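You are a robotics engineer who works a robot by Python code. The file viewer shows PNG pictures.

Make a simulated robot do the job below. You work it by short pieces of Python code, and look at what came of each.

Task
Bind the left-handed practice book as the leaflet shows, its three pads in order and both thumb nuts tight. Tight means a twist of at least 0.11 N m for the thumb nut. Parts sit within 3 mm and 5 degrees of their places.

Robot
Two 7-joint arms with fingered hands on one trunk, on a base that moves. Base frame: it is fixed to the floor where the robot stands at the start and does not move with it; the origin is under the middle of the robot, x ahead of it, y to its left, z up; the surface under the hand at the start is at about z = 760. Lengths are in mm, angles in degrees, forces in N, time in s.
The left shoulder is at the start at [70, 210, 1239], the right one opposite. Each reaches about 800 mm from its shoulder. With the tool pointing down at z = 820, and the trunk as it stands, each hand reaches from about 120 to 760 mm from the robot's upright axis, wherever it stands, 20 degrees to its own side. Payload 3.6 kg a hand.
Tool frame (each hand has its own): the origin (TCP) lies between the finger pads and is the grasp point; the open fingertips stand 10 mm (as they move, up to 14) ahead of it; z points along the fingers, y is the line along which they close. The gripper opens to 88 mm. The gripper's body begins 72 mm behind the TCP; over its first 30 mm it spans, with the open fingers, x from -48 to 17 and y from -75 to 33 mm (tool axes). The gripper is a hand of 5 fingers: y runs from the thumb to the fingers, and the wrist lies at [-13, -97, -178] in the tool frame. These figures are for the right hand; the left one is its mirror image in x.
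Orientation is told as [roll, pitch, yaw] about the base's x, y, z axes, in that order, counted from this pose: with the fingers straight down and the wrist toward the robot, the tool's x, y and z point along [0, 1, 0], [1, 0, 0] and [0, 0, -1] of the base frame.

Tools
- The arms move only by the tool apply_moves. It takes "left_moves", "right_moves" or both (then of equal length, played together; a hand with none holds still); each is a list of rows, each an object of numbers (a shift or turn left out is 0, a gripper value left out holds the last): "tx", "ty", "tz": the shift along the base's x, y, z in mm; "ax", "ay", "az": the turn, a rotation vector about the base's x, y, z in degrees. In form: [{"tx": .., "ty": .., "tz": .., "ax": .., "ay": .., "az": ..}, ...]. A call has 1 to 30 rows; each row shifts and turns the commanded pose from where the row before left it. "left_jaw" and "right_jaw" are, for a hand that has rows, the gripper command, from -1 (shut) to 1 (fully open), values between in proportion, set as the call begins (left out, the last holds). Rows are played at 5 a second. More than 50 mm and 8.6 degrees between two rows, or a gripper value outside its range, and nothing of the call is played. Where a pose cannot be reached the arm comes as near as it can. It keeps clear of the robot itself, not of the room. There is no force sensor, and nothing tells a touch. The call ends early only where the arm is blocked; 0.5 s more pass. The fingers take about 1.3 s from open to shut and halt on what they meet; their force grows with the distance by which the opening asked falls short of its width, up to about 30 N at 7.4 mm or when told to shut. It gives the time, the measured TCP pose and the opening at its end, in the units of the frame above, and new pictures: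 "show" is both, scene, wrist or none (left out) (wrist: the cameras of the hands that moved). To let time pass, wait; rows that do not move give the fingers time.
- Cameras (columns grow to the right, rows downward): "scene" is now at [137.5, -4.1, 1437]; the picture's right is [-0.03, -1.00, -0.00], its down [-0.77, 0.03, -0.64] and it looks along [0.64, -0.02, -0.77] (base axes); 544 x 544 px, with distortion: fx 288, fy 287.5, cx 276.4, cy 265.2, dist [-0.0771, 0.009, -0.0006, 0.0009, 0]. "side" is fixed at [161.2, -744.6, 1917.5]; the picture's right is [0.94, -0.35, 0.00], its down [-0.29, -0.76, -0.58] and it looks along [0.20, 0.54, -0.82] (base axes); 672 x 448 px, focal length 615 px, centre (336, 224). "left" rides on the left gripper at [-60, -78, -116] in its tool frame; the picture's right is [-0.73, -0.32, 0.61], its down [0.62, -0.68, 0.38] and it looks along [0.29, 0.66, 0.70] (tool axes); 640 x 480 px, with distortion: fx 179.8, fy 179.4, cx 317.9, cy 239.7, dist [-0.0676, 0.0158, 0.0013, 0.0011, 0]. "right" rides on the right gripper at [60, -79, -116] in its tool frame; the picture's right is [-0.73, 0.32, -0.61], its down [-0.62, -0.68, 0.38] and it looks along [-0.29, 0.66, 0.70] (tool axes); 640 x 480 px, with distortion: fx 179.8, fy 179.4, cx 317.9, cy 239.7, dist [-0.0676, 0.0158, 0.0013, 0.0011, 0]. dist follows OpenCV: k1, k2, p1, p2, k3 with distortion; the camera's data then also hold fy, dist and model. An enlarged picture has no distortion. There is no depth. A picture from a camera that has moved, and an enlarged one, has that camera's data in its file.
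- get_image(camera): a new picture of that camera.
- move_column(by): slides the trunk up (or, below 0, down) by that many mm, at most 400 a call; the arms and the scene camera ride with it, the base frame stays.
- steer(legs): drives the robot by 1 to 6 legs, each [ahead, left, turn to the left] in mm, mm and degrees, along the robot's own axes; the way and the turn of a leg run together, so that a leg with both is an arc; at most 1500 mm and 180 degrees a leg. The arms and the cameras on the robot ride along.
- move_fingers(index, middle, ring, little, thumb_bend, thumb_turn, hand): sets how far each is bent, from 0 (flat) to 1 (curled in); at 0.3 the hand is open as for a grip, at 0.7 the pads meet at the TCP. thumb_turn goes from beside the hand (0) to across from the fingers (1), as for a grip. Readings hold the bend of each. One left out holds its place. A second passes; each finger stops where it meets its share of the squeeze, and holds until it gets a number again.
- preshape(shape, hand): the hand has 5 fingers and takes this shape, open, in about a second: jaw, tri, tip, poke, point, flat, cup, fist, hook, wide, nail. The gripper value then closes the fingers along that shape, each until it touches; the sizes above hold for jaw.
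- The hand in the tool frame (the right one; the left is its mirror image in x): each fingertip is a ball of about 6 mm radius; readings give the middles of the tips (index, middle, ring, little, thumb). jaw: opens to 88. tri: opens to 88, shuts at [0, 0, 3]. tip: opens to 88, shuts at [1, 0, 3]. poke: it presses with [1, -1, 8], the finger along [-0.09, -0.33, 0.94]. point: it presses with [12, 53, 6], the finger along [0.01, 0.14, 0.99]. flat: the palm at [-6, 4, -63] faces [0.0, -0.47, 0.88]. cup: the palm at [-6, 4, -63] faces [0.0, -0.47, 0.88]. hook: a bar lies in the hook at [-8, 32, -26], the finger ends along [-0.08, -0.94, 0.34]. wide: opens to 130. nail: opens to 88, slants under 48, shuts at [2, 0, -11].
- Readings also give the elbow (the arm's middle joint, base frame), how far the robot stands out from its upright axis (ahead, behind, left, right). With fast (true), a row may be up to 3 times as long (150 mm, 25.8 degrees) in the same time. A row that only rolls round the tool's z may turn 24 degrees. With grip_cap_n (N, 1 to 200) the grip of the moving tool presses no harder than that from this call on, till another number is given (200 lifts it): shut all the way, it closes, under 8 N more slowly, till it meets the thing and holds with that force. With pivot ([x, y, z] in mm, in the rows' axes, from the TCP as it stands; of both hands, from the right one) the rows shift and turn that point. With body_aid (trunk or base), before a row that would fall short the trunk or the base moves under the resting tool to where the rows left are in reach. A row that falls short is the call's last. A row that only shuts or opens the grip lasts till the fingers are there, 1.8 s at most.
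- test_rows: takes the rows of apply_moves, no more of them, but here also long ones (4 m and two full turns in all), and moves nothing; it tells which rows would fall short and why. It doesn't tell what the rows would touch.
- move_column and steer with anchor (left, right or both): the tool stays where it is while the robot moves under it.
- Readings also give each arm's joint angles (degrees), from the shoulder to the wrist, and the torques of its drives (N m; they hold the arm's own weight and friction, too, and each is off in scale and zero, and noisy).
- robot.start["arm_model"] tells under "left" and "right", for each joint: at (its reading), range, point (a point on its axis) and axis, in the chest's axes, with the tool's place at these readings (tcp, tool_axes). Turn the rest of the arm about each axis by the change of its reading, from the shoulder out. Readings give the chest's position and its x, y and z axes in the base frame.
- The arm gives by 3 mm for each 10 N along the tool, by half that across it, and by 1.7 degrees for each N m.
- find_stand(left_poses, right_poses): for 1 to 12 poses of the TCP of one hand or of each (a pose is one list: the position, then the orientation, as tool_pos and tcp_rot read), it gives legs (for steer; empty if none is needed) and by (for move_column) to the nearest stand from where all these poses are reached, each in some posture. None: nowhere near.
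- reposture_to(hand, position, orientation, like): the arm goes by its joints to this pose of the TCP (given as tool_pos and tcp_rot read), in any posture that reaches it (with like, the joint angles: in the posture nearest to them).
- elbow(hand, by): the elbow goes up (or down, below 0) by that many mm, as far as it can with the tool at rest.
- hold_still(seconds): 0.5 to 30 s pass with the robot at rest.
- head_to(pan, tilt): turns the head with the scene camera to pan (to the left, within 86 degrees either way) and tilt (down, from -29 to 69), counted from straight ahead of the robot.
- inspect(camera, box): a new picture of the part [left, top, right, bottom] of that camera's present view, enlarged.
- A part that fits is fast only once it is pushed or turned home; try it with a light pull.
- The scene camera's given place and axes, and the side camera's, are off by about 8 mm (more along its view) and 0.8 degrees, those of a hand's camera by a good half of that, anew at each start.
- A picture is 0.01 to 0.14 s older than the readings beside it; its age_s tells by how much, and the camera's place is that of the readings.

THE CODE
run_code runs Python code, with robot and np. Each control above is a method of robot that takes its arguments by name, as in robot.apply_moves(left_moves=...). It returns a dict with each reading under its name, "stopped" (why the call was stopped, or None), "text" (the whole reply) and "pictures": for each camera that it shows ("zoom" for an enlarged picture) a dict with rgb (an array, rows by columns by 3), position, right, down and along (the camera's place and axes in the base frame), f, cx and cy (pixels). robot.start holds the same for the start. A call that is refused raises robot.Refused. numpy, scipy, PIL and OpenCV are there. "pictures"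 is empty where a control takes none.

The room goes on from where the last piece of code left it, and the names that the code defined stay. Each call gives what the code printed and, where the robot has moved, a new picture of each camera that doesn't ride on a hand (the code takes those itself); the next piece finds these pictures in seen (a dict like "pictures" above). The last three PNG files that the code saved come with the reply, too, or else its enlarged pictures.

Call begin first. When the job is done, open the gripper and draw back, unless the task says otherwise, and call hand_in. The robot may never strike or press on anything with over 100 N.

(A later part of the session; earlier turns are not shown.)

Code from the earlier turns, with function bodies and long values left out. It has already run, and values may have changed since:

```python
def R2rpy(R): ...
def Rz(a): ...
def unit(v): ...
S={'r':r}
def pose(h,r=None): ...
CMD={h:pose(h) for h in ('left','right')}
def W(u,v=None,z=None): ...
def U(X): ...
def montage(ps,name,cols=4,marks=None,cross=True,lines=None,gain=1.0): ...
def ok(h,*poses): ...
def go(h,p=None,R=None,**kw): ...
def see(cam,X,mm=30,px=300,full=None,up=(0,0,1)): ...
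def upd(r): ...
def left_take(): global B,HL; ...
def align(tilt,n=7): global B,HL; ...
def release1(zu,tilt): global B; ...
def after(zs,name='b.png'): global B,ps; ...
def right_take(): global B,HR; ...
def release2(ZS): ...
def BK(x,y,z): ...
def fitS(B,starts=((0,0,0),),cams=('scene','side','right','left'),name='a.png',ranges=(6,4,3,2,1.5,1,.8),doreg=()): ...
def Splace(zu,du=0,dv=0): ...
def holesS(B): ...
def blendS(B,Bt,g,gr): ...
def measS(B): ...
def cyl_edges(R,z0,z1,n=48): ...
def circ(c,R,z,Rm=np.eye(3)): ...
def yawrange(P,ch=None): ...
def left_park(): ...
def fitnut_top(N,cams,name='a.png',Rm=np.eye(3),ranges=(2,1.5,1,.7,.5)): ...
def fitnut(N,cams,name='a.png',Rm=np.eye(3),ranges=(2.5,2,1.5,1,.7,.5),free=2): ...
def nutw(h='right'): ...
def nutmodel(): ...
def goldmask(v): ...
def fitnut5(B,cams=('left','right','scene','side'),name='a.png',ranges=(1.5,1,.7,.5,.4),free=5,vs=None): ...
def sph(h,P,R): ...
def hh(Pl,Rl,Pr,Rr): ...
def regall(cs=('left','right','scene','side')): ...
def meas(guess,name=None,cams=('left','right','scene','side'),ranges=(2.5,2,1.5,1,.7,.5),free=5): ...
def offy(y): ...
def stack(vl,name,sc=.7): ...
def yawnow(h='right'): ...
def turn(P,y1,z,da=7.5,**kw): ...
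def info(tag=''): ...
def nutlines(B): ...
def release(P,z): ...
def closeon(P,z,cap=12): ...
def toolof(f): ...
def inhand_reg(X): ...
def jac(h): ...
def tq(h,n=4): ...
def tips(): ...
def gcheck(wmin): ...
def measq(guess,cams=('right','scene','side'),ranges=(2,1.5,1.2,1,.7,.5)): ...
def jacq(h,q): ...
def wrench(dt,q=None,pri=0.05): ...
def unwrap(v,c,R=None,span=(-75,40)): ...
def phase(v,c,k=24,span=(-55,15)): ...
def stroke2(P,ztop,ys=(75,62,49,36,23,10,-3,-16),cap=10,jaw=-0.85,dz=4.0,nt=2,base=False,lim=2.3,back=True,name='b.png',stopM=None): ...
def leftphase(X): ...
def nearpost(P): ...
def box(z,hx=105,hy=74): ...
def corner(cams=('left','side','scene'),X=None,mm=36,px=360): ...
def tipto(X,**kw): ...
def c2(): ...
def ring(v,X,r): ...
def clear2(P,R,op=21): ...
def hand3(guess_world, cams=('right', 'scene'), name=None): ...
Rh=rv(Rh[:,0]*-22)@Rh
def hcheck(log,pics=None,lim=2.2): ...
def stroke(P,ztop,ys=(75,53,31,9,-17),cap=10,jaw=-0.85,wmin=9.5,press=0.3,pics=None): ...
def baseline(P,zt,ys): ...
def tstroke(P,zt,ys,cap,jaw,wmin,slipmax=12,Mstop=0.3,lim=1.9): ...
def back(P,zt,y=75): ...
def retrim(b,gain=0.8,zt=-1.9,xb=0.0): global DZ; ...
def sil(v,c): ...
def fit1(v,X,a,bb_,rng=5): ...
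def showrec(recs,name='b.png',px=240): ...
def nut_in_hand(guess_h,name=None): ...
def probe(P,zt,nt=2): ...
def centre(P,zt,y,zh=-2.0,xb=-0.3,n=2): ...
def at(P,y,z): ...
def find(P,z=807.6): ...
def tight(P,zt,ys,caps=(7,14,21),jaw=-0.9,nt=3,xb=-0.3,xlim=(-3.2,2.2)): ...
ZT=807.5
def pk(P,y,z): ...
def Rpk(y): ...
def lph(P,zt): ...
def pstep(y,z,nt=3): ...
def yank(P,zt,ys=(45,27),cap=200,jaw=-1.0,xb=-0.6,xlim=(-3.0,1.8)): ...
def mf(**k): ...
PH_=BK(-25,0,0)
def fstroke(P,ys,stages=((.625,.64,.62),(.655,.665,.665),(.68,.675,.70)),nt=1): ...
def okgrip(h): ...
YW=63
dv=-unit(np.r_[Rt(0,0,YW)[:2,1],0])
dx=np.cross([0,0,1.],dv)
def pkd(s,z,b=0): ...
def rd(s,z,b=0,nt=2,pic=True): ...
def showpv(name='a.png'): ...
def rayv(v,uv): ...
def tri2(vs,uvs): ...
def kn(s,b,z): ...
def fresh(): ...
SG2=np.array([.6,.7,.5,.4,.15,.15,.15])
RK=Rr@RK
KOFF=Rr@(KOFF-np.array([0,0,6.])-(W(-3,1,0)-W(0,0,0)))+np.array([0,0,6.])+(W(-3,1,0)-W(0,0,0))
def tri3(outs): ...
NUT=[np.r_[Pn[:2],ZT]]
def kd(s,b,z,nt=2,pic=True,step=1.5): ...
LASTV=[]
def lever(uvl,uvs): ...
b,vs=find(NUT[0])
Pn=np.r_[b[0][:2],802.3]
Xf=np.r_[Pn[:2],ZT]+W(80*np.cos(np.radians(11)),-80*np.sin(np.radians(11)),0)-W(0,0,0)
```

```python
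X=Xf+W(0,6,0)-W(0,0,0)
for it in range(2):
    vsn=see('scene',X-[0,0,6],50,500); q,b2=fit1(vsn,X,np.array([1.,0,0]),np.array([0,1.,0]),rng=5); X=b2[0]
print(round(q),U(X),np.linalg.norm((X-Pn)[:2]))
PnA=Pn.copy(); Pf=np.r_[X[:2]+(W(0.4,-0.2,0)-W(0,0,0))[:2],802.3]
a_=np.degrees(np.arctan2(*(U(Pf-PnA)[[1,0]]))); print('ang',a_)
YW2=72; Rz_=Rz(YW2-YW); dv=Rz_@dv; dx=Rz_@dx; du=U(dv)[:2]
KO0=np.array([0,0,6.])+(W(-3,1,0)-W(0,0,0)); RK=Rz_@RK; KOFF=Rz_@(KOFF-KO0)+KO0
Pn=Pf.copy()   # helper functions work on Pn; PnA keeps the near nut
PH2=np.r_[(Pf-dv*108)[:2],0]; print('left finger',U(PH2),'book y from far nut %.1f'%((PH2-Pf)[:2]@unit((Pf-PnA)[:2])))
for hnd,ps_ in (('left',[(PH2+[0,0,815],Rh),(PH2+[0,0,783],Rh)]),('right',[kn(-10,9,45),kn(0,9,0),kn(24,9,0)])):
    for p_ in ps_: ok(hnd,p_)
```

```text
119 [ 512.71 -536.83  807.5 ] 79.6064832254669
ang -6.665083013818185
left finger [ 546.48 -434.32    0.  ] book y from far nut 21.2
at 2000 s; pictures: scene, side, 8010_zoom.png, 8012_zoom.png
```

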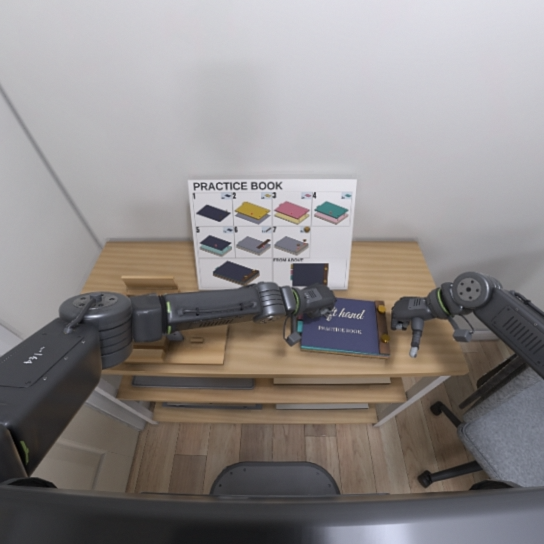

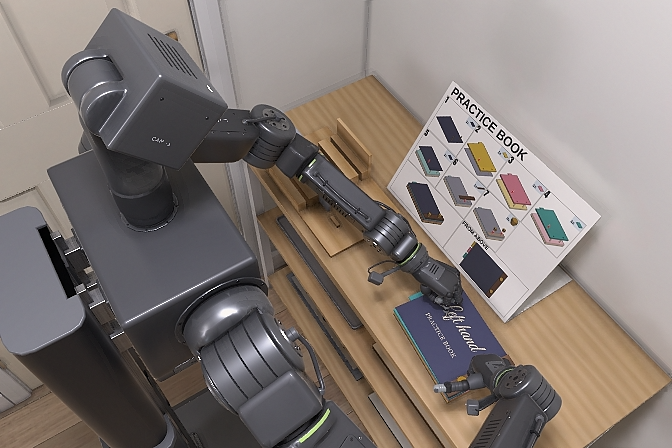

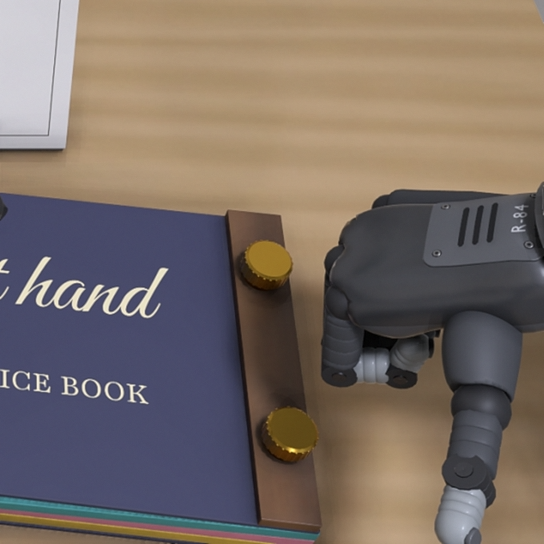

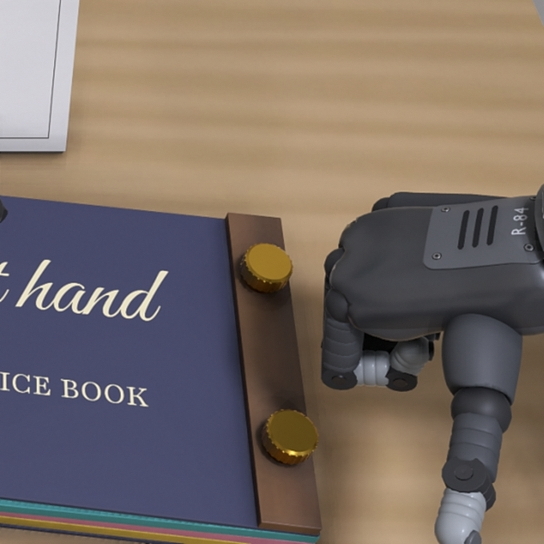

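```python
PH2=PH2-np.r_[unit((Pf-PnA)[:2])*4,0]
go('left',PH2+[0,0,815],Rh,step=12,quiet=True); go('left',PH2+[0,0,798],Rh,step=5,quiet=True); go('left',PH2+[0,0,783.5],Rh,step=2.5,quiet=True)
go('right',*kn(-10,9,45),step=15,astep=4); go('right',*kn(-10,9,16),step=6,quiet=True)
BS={}
for s in (-6,0,6,12,18,24):
    go('right',*kn(s,9,15),step=3,quiet=True); BS[s]=tq('right',3)
fresh(); regall(('scene',))
NUT=[np.r_[Pn[:2],ZT]]; PV=[]
go('right',*kn(-5,9.8,13),step=4,quiet=True)
for z in (10,): F=kd(0,9.8,z,step=2)
montage([LASTV[0],LASTV[2]],'b.png',gain=1.5)
```

```text
right pos [621.7, -434.4, 823.6] rpy [6.2, 4.7, 85.1] w 75.7 q [40.3, 43.1, -45.5, 64.6, 89.7, -72.4, -68.6] elb [375.5, -602.2, 1070.0] t 2007.2 
s  0.0 b  9.8 z  10.0 N -0.2 Ft  0.2 Fx -0.2 | ph 3.3 (0.7) q 112 111 nut [0.9 1.8]
at 2030 s; pictures: scene, side, b.png
```

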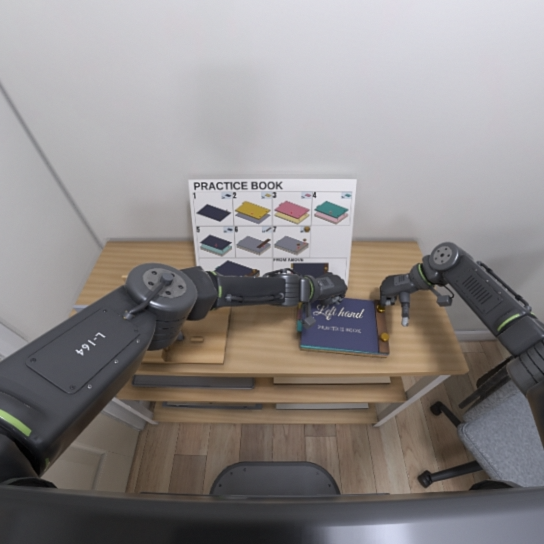

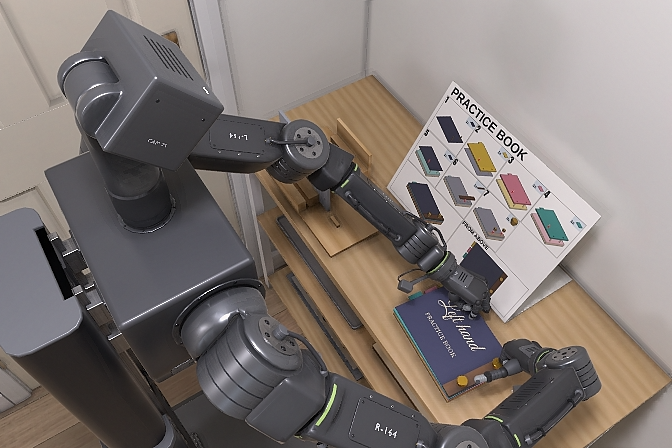

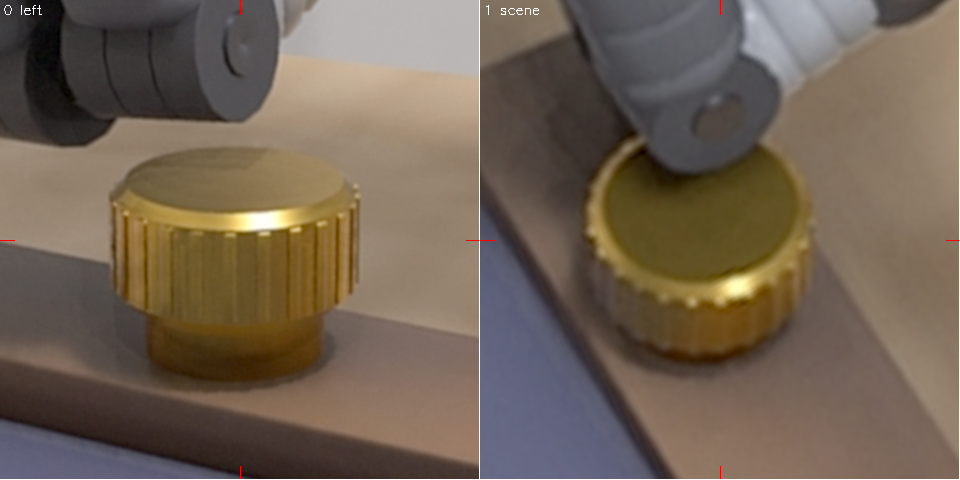

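```python
k=lever((240,45),(237,118))
s0=0-(k@dv)-1.0; b0=9.8+(8.2-k@dx); z0_=k[2]-10; print(s0,b0,z0_)
PV=[]
go('right',*kn(s0-4,b0,12),step=3,quiet=True)
for z in (8,2,-6,-14):
    F=kd(s0,b0,z-z0_-1.3,step=2)
    if F[0]>40: break
showpv()
montage([LASTV[0],LASTV[2]],'b.png',gain=1.5)
```

```text
[0.0, 0.0] s 2.1 b 8.0 z 10.1
-3.064851779681828 9.966982549069611 0.0728095903814392
s -3.1 b 10.0 z   6.6 N  0.9 Ft -0.1 Fx -0.1 | ph 4.0 (0.4) q 95 112 nut [0.8 1.9]
s -3.1 b 10.0 z   0.6 N 10.5 Ft  0.2 Fx  0.6 | ph 3.6 (0.5) q 90 112 nut [1.  1.8]
s -3.1 b 10.0 z  -7.4 N 26.7 Ft  0.9 Fx  2.0 | ph 3.5 (0.7) q 109 107 nut [0.9 1.8]
s -3.1 b 10.0 z -15.4 N 42.2 Ft  1.6 Fx  4.8 | ph 3.5 (0.7) q 110 108 nut [1.2 1.9]
at 2041 s; pictures: scene, side, a.png, b.png
```

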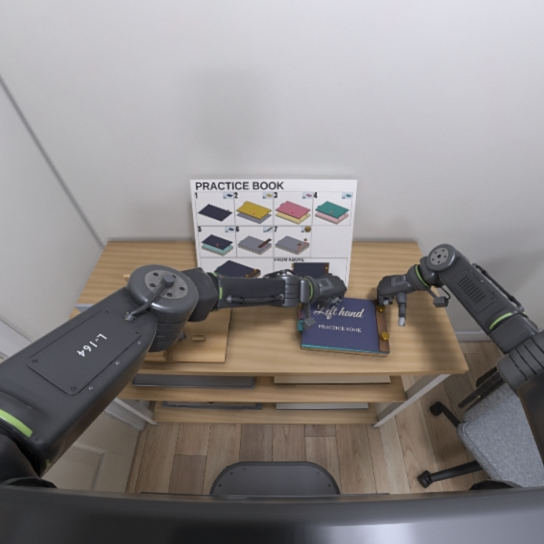

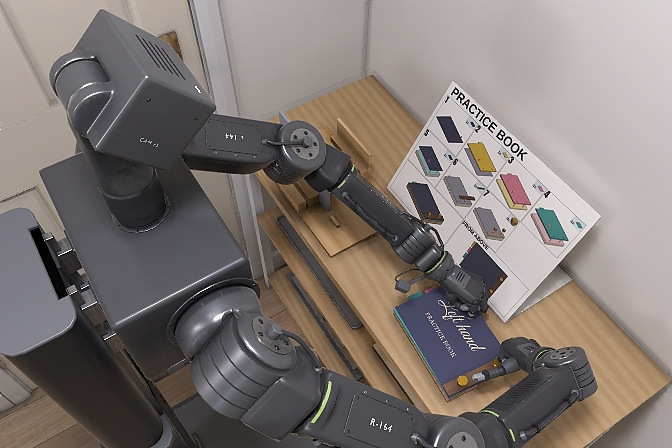

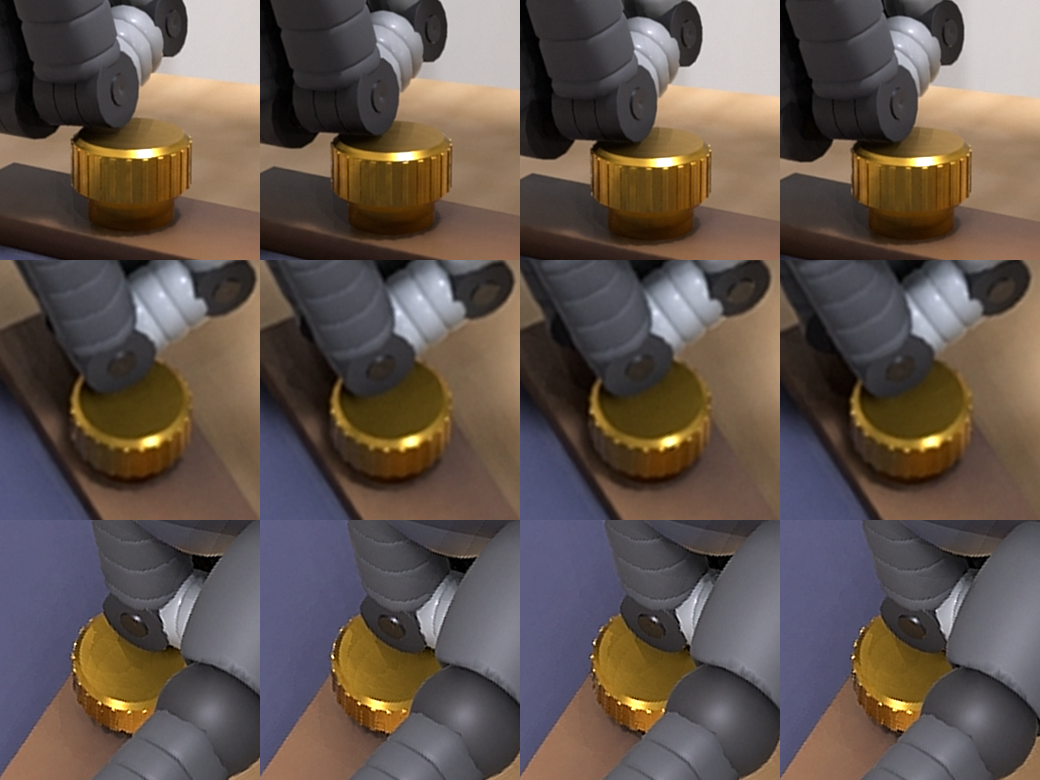

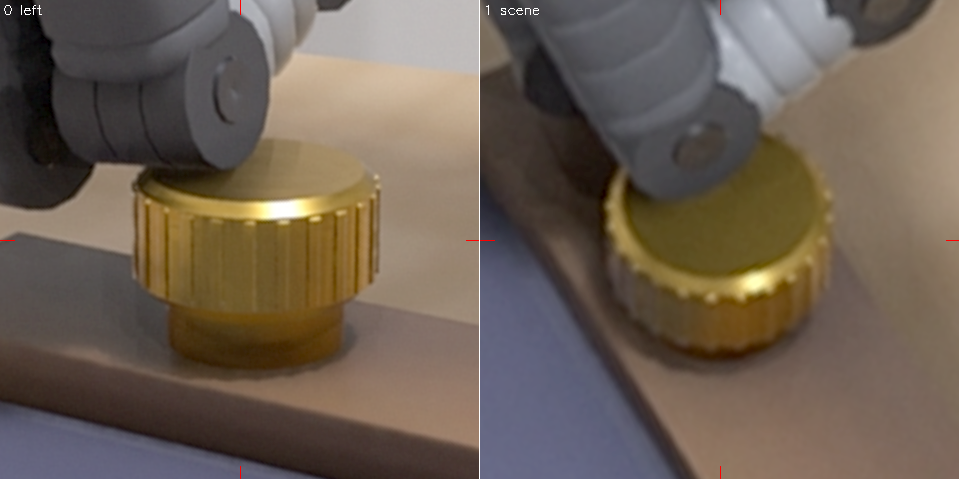

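```python
k=lever((232,91),(220,147))
PV=[]
for s in (5,9,11,13,15,17,19,21):
    F=kd(s0+s,b0-0.2,-16.5,step=1)
    if F[0]<30 or F[1]>19.5: break
showpv(); montage([LASTV[0],LASTV[2]],'b.png',gain=1.5)
```

```text
[0.0, 0.0] s -1.2 b 8.4 z 5.8
s  1.9 b  9.8 z -16.5 N 46.0 Ft  7.0 Fx  2.1 | ph 3.0 (0.7) q 110 114 nut [1.3 1.5]
s  5.9 b  9.8 z -16.5 N 45.9 Ft  9.9 Fx  0.7 | ph 2.6 (0.7) q 111 105 nut [1.3 1.1]
s  7.9 b  9.8 z -16.5 N 46.1 Ft 10.8 Fx  1.5 | ph 2.3 (0.7) q 111 109 nut [1.2 0.8]
s  9.9 b  9.8 z -16.5 N 46.2 Ft 12.6 Fx  2.0 | ph 2.2 (0.7) q 109 108 nut [1.1 0.4]
s 11.9 b  9.8 z -16.5 N 45.8 Ft 13.5 Fx  2.3 | ph 1.9 (0.7) q 110 101 nut [0.8 0. ]
s 13.9 b  9.8 z -16.5 N 45.5 Ft 15.1 Fx  0.5 | ph 0.6 (0.7) q 109 105 nut [ 0.7 -0.4]
s 15.9 b  9.8 z -16.5 N 45.3 Ft 16.5 Fx  0.2 | ph 14.5 (0.7) q 108 106 nut [ 0.5 -0.8]
s 17.9 b  9.8 z -16.5 N 47.7 Ft 18.1 Fx  1.3 | ph 13.3 (0.7) q 108 109 nut [ 0.2 -1.4]
at 2056 s; pictures: scene, side, b.png
```

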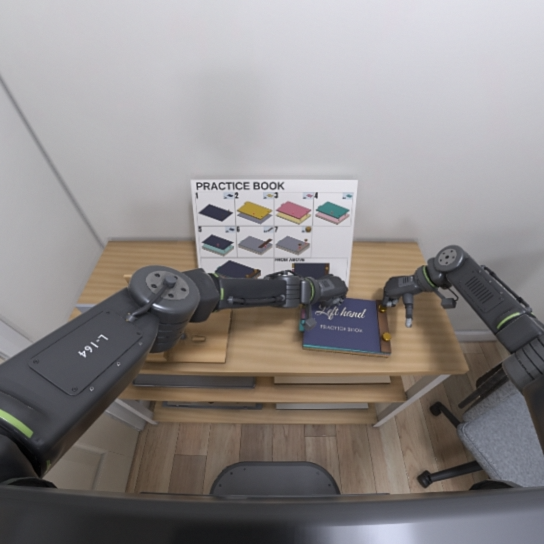

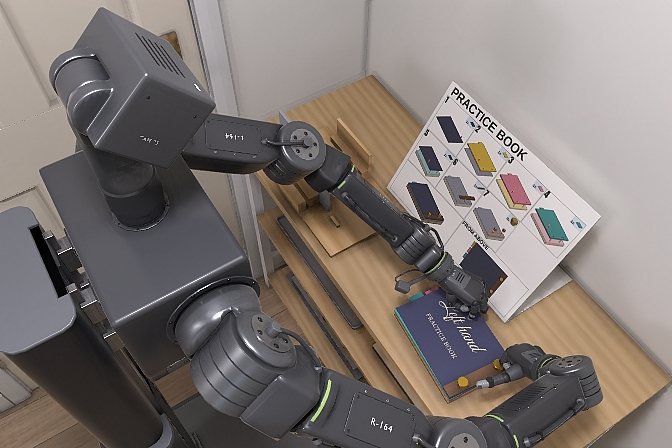

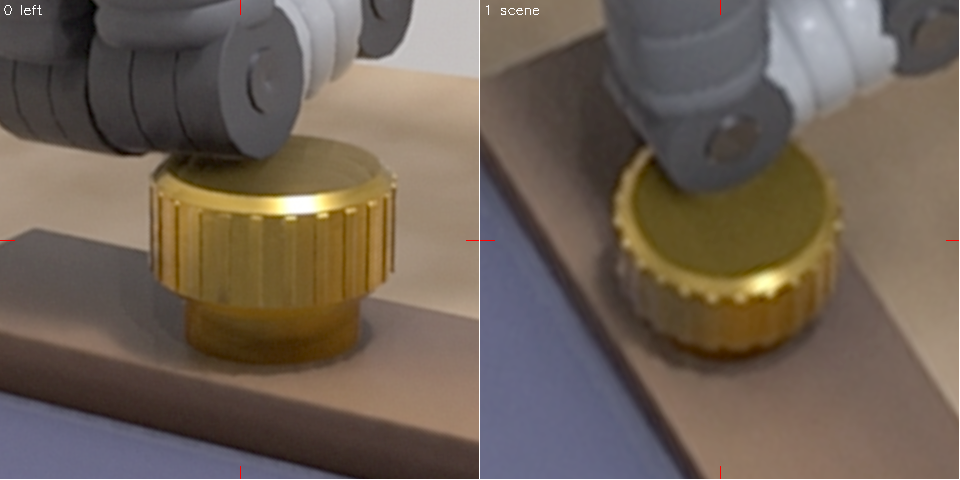

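```python
k=lever((263,83),(254,141))
PV=[]
for s,z in ((21,-14.5),(21,-13),(21,-11.8),(21.5,-11)):
    F=kd(s0+s,b0-0.3,z,step=0.7)
    if F[0]<25: break
showpv(); montage([LASTV[0],LASTV[2]],'b.png',gain=1.5)
```

```text
[0.1, 0.1] s 1.1 b 8.8 z 5.5
s 17.9 b  9.7 z -14.5 N 42.9 Ft 16.4 Fx  1.4 | ph 13.2 (0.7) q 108 106 nut [-0.1 -1.8]
s 17.9 b  9.7 z -13.0 N 38.6 Ft 16.3 Fx  1.7 | ph 13.1 (0.7) q 107 108 nut [-0.2 -2.2]
s 17.9 b  9.7 z -11.8 N 35.5 Ft 14.7 Fx -0.2 | ph 11.6 (0.7) q 107 103 nut [-0.3 -3.1]
s 18.4 b  9.7 z -11.0 N 34.9 Ft 14.3 Fx  0.5 | ph 11.0 (0.7) q 108 108 nut [-0.8 -3.9]
at 2064 s; pictures: scene, side, a.png, b.png
```

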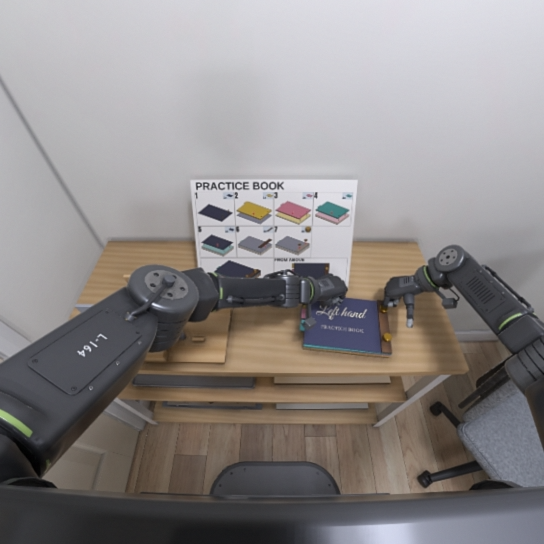

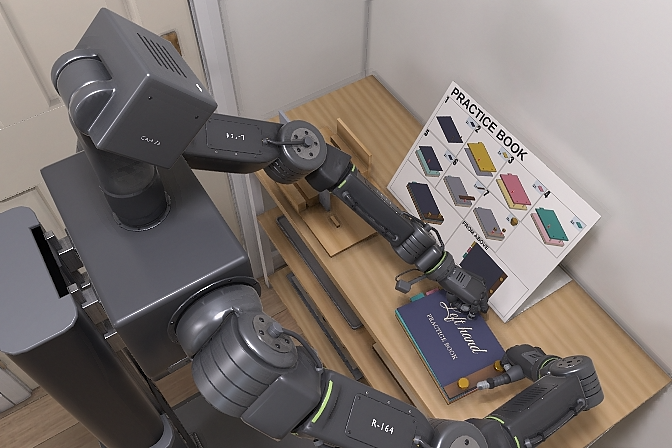

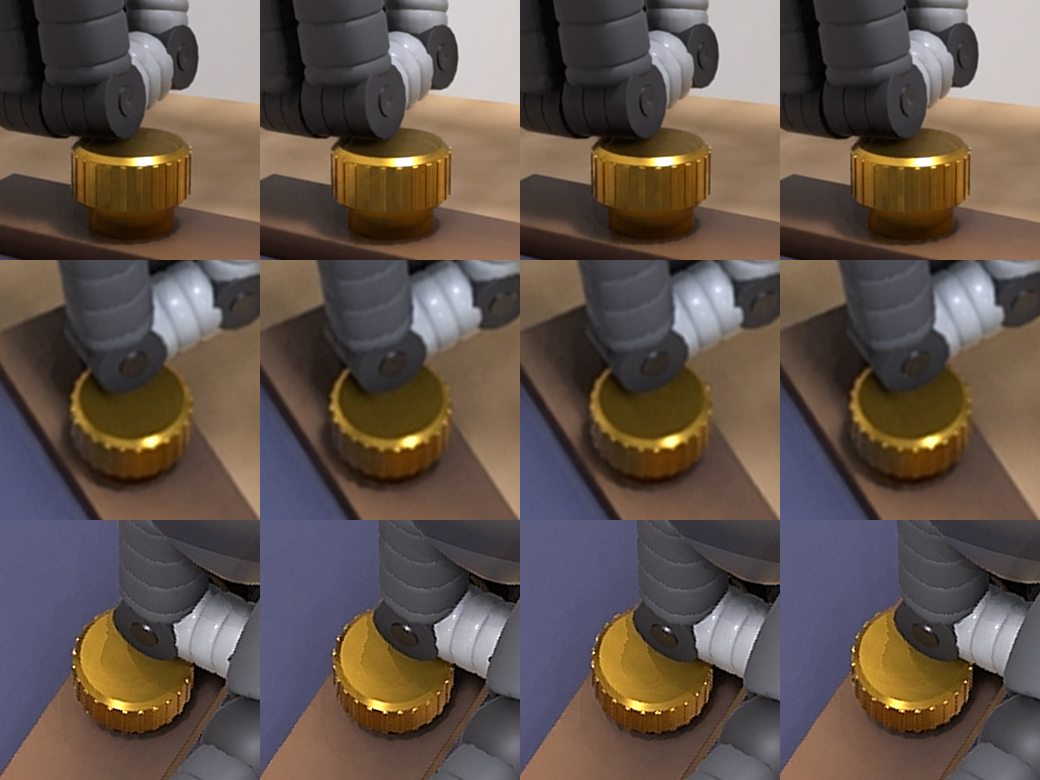

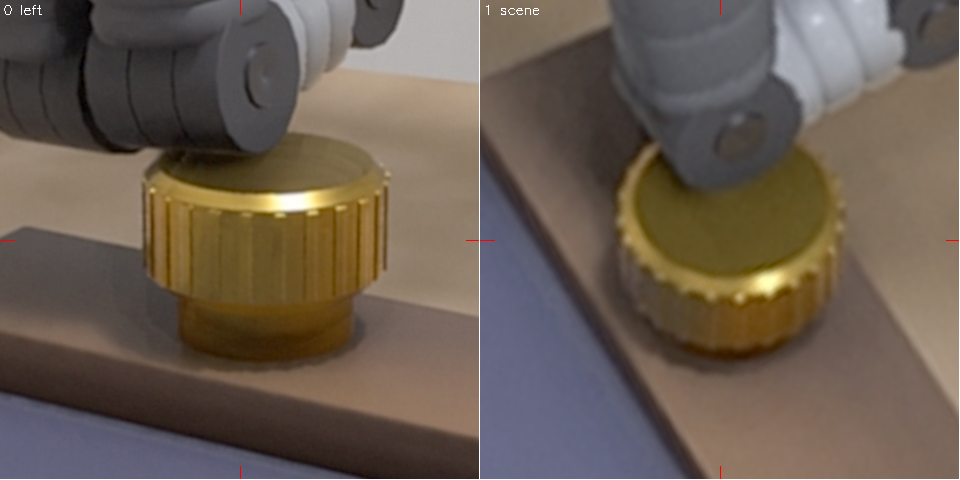

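```python
RK0=RK.copy(); KOFF0=KOFF.copy()
def spin(a):
    global RK,KOFF
    RK=Rz(a)@RK0; KOFF=Rz(a)@(KOFF0-KO0)+KO0
k=lever((262,77),(261,135))
PV=[]
F=kd(s0+21.5,b0-0.3,-16,step=1)
F=kd(s0+24.5,b0-0.3,-16.5,step=1)
for a in (-3,-6,-9):
    spin(a); print('spin',a,'(forces lack the posture baseline)'); F=kd(s0+24.5,b0-0.3,-16.5,step=1)
showpv(); montage([LASTV[0],LASTV[2]],'b.png',gain=1.5)
```

```text
[0.1, 0.1] s 1.8 b 8.9 z 5.7
s 18.4 b  9.7 z -16.0 N 45.3 Ft 14.1 Fx  1.3 | ph 10.9 (0.7) q 108 109 nut [-0.7 -4.1]
s 21.4 b  9.7 z -16.5 N 48.0 Ft 17.4 Fx  1.4 | ph 10.5 (0.7) q 107 110 nut [-0.6 -4. ]
spin -3 (forces lack the posture baseline)
s 21.4 b  9.7 z -16.5 N 47.8 Ft 17.4 Fx  2.7 | ph 10.0 (0.7) q 107 108 nut [-0.7 -4.1]
spin -6 (forces lack the posture baseline)
s 21.4 b  9.7 z -16.5 N 47.0 Ft 15.2 Fx  0.9 | ph 7.8 (0.7) q 107 106 nut [-0.7 -4.1]
spin -9 (forces lack the posture baseline)
s 21.4 b  9.7 z -16.5 N 45.8 Ft 14.6 Fx  1.2 | ph 6.8 (0.7) q 109 108 nut [-0.7 -4.1]
at 2074 s; pictures: scene, side, a.png, b.png
```

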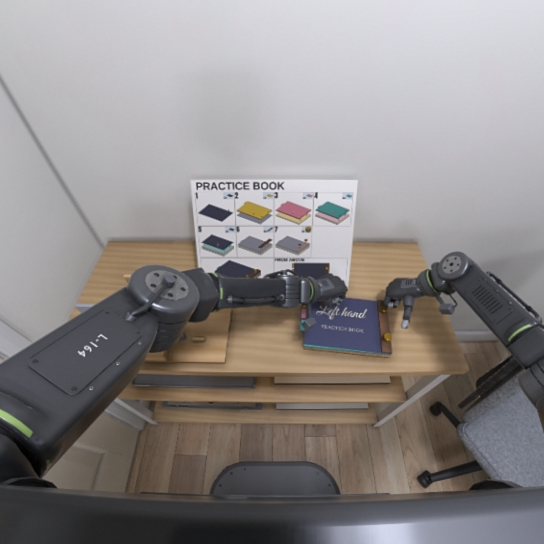

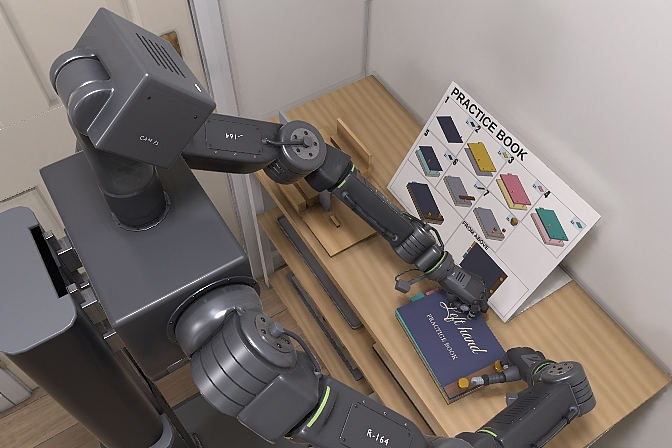

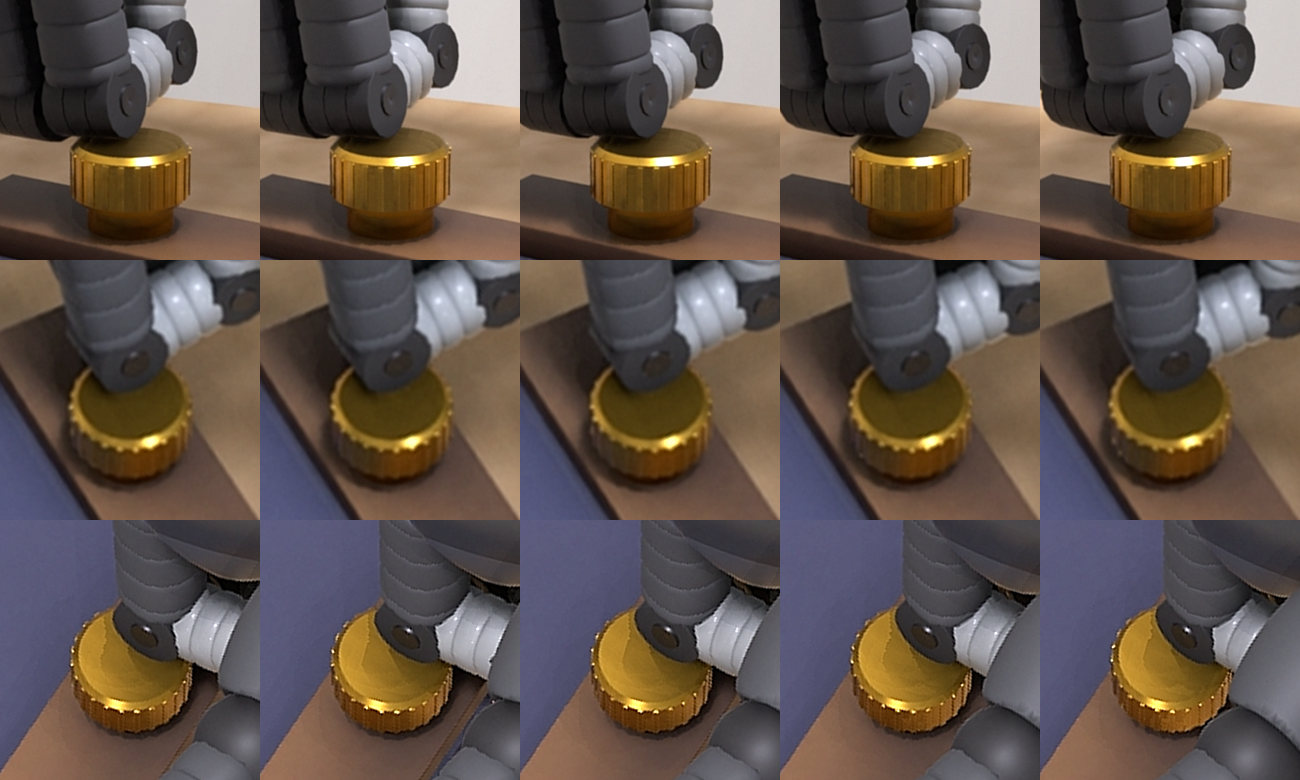

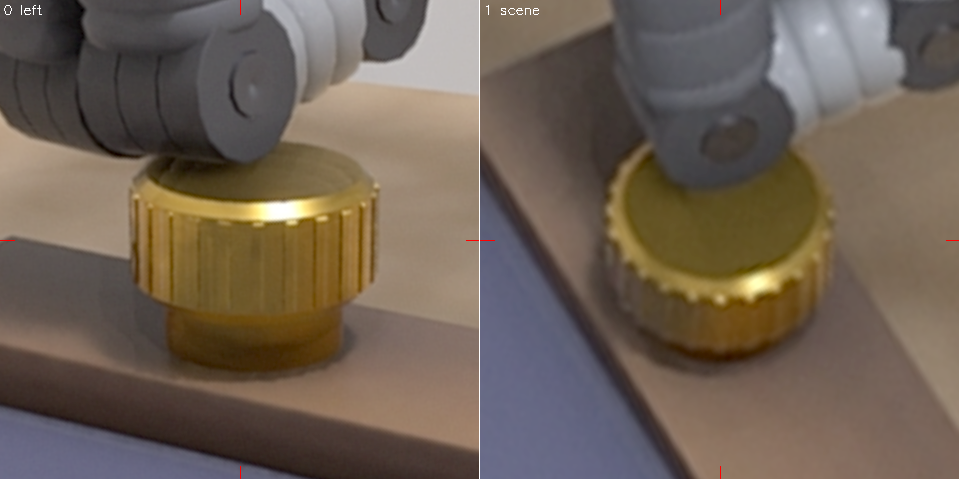

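```python
PV=[]; ys_=[]
for a,s in ((-12,25),(-15,25.5),(-18,25.5),(-21,26),(-24,26)):
    spin(a); F=kd(s0+s,b0-0.5,-16.5,step=1); print('   spin',a,'yaw',S['r']['right_tcp_rot']); ys_.append((a,s,np.mean([tq('right',1)],0),np.array(S['r']['right_joint angles'])))
    if F[0]<30: break
showpv(); montage([LASTV[0],LASTV[2]],'b.png',gain=1.5)
```

```text
s 21.9 b  9.5 z -16.5 N 44.7 Ft 14.6 Fx  2.1 | ph 4.5 (0.7) q 109 112 nut [-0.8 -4.1]
   spin -12 yaw [5.8, 2.8, 73.2]
s 22.4 b  9.5 z -16.5 N 44.7 Ft 15.0 Fx  3.3 | ph 2.3 (0.7) q 109 108 nut [-0.7 -4.1]
   spin -15 yaw [5.7, 2.7, 70.0]
s 22.4 b  9.5 z -16.5 N 47.8 Ft 15.2 Fx  5.4 | ph 1.5 (0.7) q 109 108 nut [-0.7 -4.2]
   spin -18 yaw [5.8, 2.7, 67.2]
s 22.9 b  9.5 z -16.5 N 45.0 Ft 15.0 Fx  4.8 | ph 0.6 (0.7) q 107 113 nut [-0.7 -4.2]
   spin -21 yaw [5.6, 2.4, 64.2]
s 22.9 b  9.5 z -16.5 N 45.0 Ft 15.0 Fx  5.7 | ph 0.3 (0.7) q 107 106 nut [-0.7 -4.2]
   spin -24 yaw [5.5, 2.8, 61.3]
at 2086 s; pictures: scene, side, a.png, b.png
```

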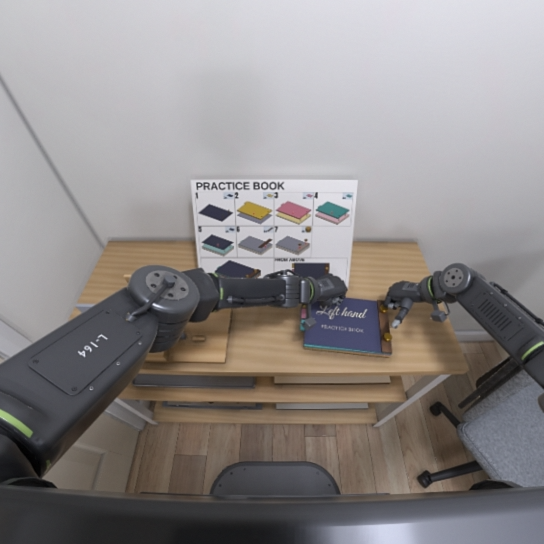

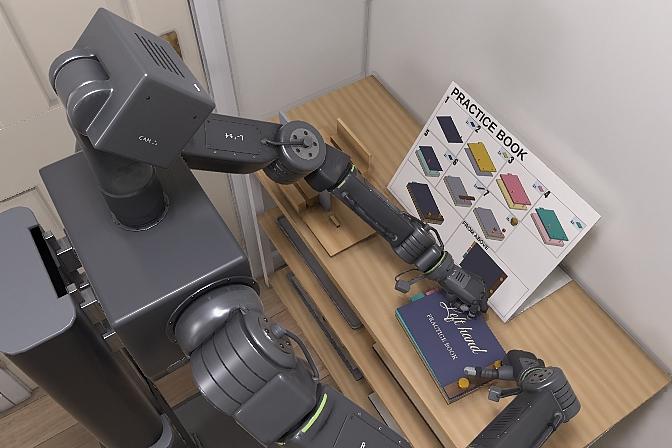

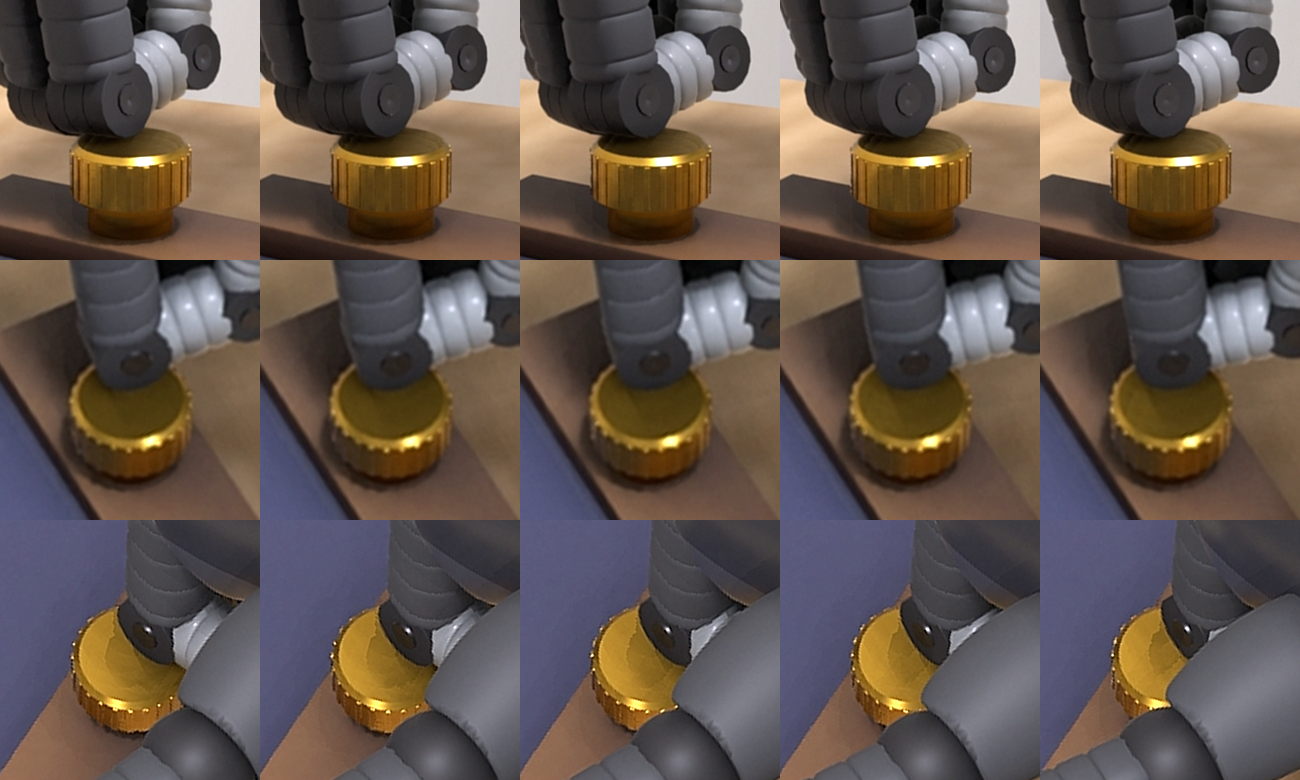

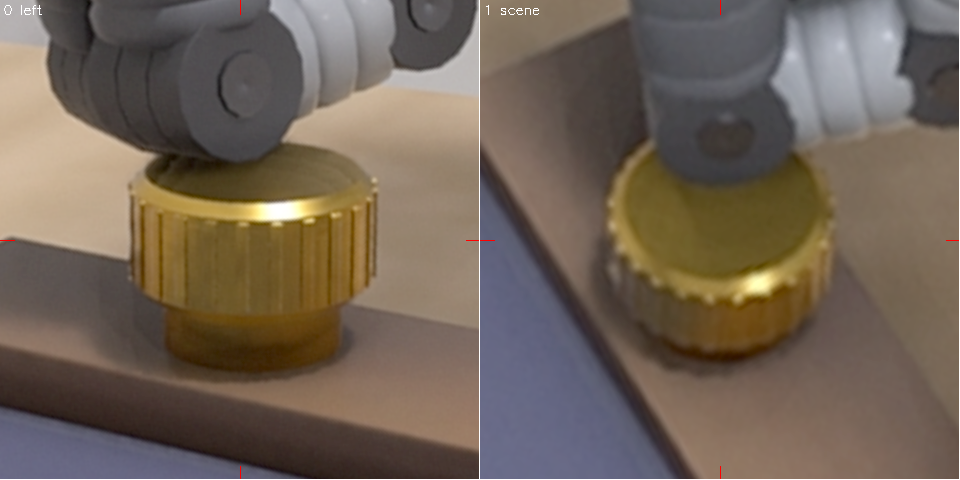

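```python
k=lever((243,83),(246,137))
tL=tq('right',4); qL=np.array(S['r']['right_joint angles']); pL,RL=pose('right')
def force(tL,t0,q,R):
    J=jacq('right',q); rc=(R@np.array([5.4,24,-29.])-[0,0,7])/1000; Jc=J[:3]+np.cross(J[3:].T,rc).T
    return np.linalg.lstsq(Jc.T/SG2[:,None],(tL-t0)/SG2,rcond=None)[0]
go('right',*kn(s0+11,b0-0.5,-13),step=1.5,quiet=True); go('right',*kn(s0+8,b0-0.5,16),step=2.5,quiet=True)
# same place as the loaded hand, 9 mm higher, reached by a clockwise turn
pN,RN=pose('right'); off=pN-CMD['right'][0]
tgt=pL-off+[0,0,10]
go('right',tgt-dv*1,Rz(3)@RK,step=3,astep=3,quiet=True); go('right',tgt,RK,step=3,astep=3,quiet=True); t0=tq('right',4)
F=force(tL,t0,qL,RL); print('N %.1f Ft %.1f Fx %.1f'%(-F[2],F@dv,F@dx),'twist %.3f'%(np.cross(k/1000,F)[2]),U(pose('right')[0]-pL).round(1))
fresh(); PV=[]; X=NUT[0]; vl=see('left',X-[0,0,6],40,480); q,bl=fit1(vl,X,vl['right'],vl['down'],rng=4); print(phase(vl,bl[0],span=(-45,45)),U(X))
```

```text
[0.1, 0.1] s 4.0 b 8.3 z 6.1
N 44.0 Ft 13.9 Fx 4.8 twist -0.096 [-0.4 -1.   8.3]
(np.float64(0.9915239416410168), np.float64(0.6788939426160141)) [ 512.39 -541.21  807.5 ]
at 2098 s; pictures: scene, side, 8471_zoom.png
```

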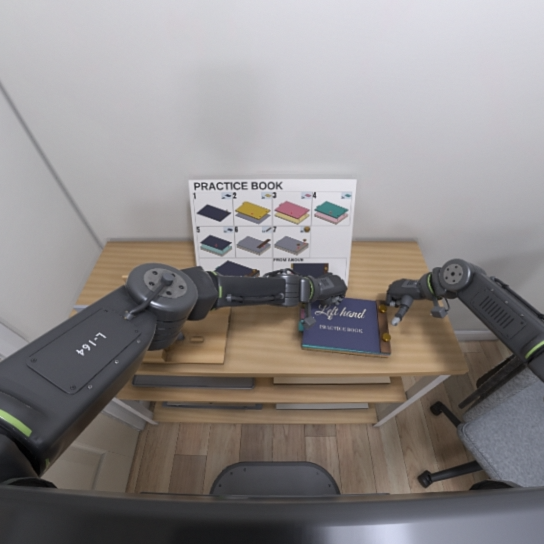

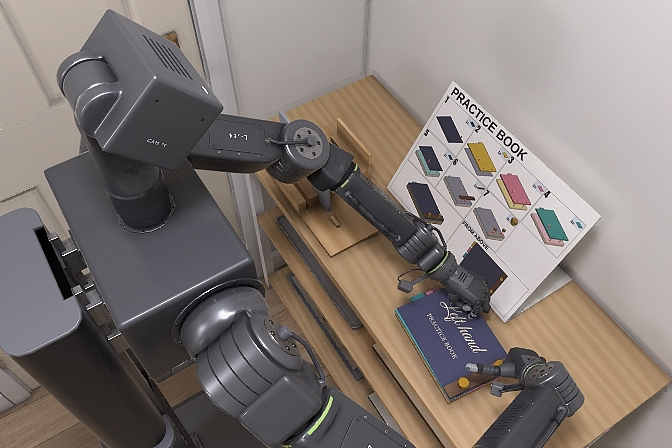

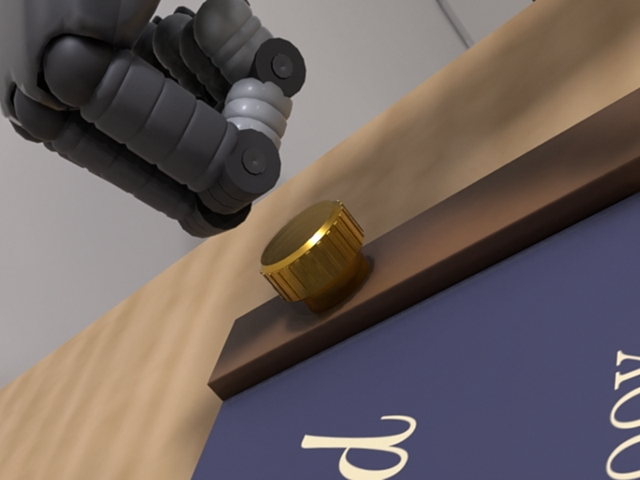

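```python
go('left',PH2+[0,0,800],Rh,step=2.5,quiet=True); go('left',PH2+[0,0,815],Rh,step=5,quiet=True)
def nuts(Xn,Xf):
    fresh(); regall(('scene',)); out=[]
    for X in (Xn,Xf):
        X=np.r_[X[:2],ZT]
        for it in range(2):
            vsn=see('scene',X-[0,0,6],54,500); q,b2=fit1(vsn,X,np.array([1.,0,0]),np.array([0,1.,0]),rng=9 if it==0 else 3); X=b2[0]
        out.append(X); print(round(q),U(X).round(1),end='  ')
    print('ang %.1f d %.1f'%(np.degrees(np.arctan2(*(U(out[1]-out[0])[[1,0]]))),np.linalg.norm(out[1]-out[0]))); return out
Xn_,Xf_=nuts(PnA+dv*4,NUT[0])
Pn=np.r_[Xf_[:2],802.3]; NUT=[Xf_.copy()]; PV=[]
go('right',*kn(-2,1.0,12),step=4,quiet=True); F=kd(-2,1.0,9)
montage([LASTV[0],LASTV[2]],'b.png',gain=1.5)
```

```text
121 [ 433.9 -530.7  807.5]  114 [ 513.4 -540.5  807.5]  ang -7.0 d 80.1
s -2.0 b  1.0 z   9.0 N  0.4 Ft  0.5 Fx  0.5 | ph 1.0 (0.7) q 106 101 nut [0.1 0.3]
at 2105 s; pictures: scene, side, b.png
```

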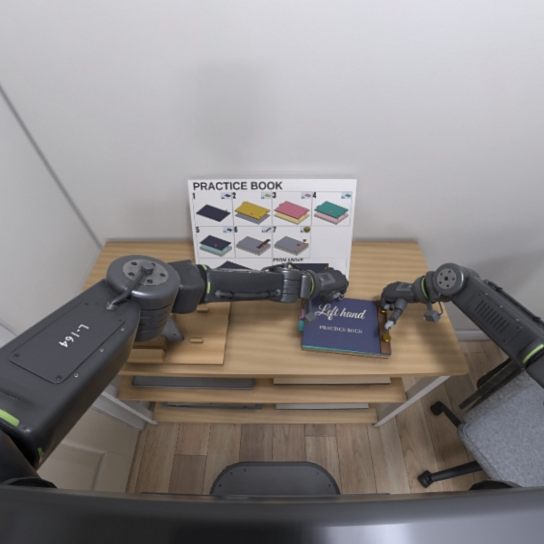

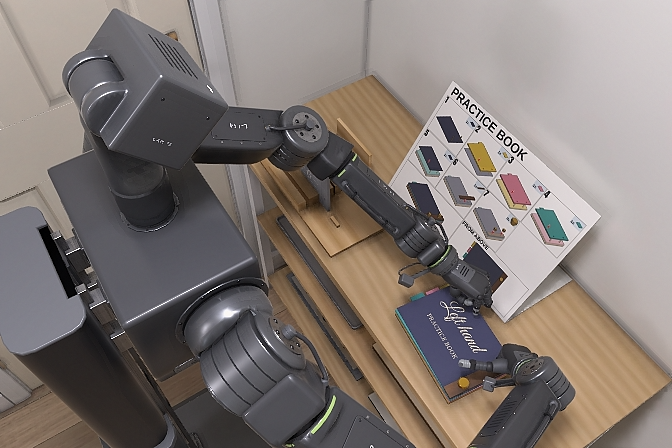

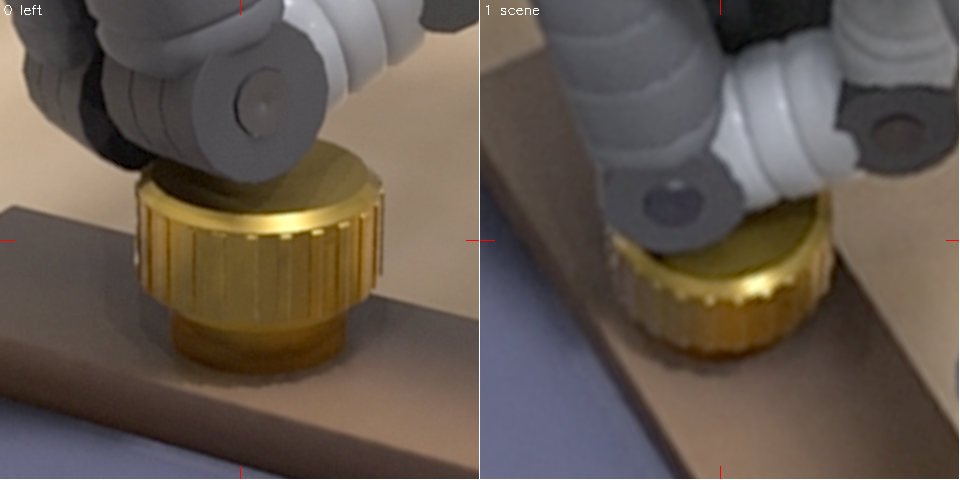

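```python
k=lever((260,103),(193,203))
xh=unit(np.r_[RK[:2,0],0]); yh=unit(np.r_[RK[:2,1],0])
p0,_=kn(-2,1.0,9); pM=p0-np.r_[k[:2],0]+xh*(13.5+1.0)-yh*3+[0,0,6]
go('right',p0+[0,0,8],RK,step=4,quiet=True); go('right',pM+[0,0,2],RK,step=5,quiet=True); go('right',pM,RK,step=2,quiet=True); t0=tq('right',3)
fresh(); montage([see('left',Xf_,60,480),see('scene',Xf_,60,480),see('right',Xf_,60,480),see('left',Xn_,80,480)],'a.png',gain=1.4)
p,R=pose('right'); print('thumb tip',U(p+R@np.array(S['r']['right_fingertips'][4])),S['r']['right_fingertips'][4])
```

```text
[0.1, 0.1] s -3.0 b 1.2 z 8.3
thumb tip [ 416.21 -509.09  872.85] [91.1, -24.2, -66.5]
at 2109 s; pictures: scene, side, a.png
```

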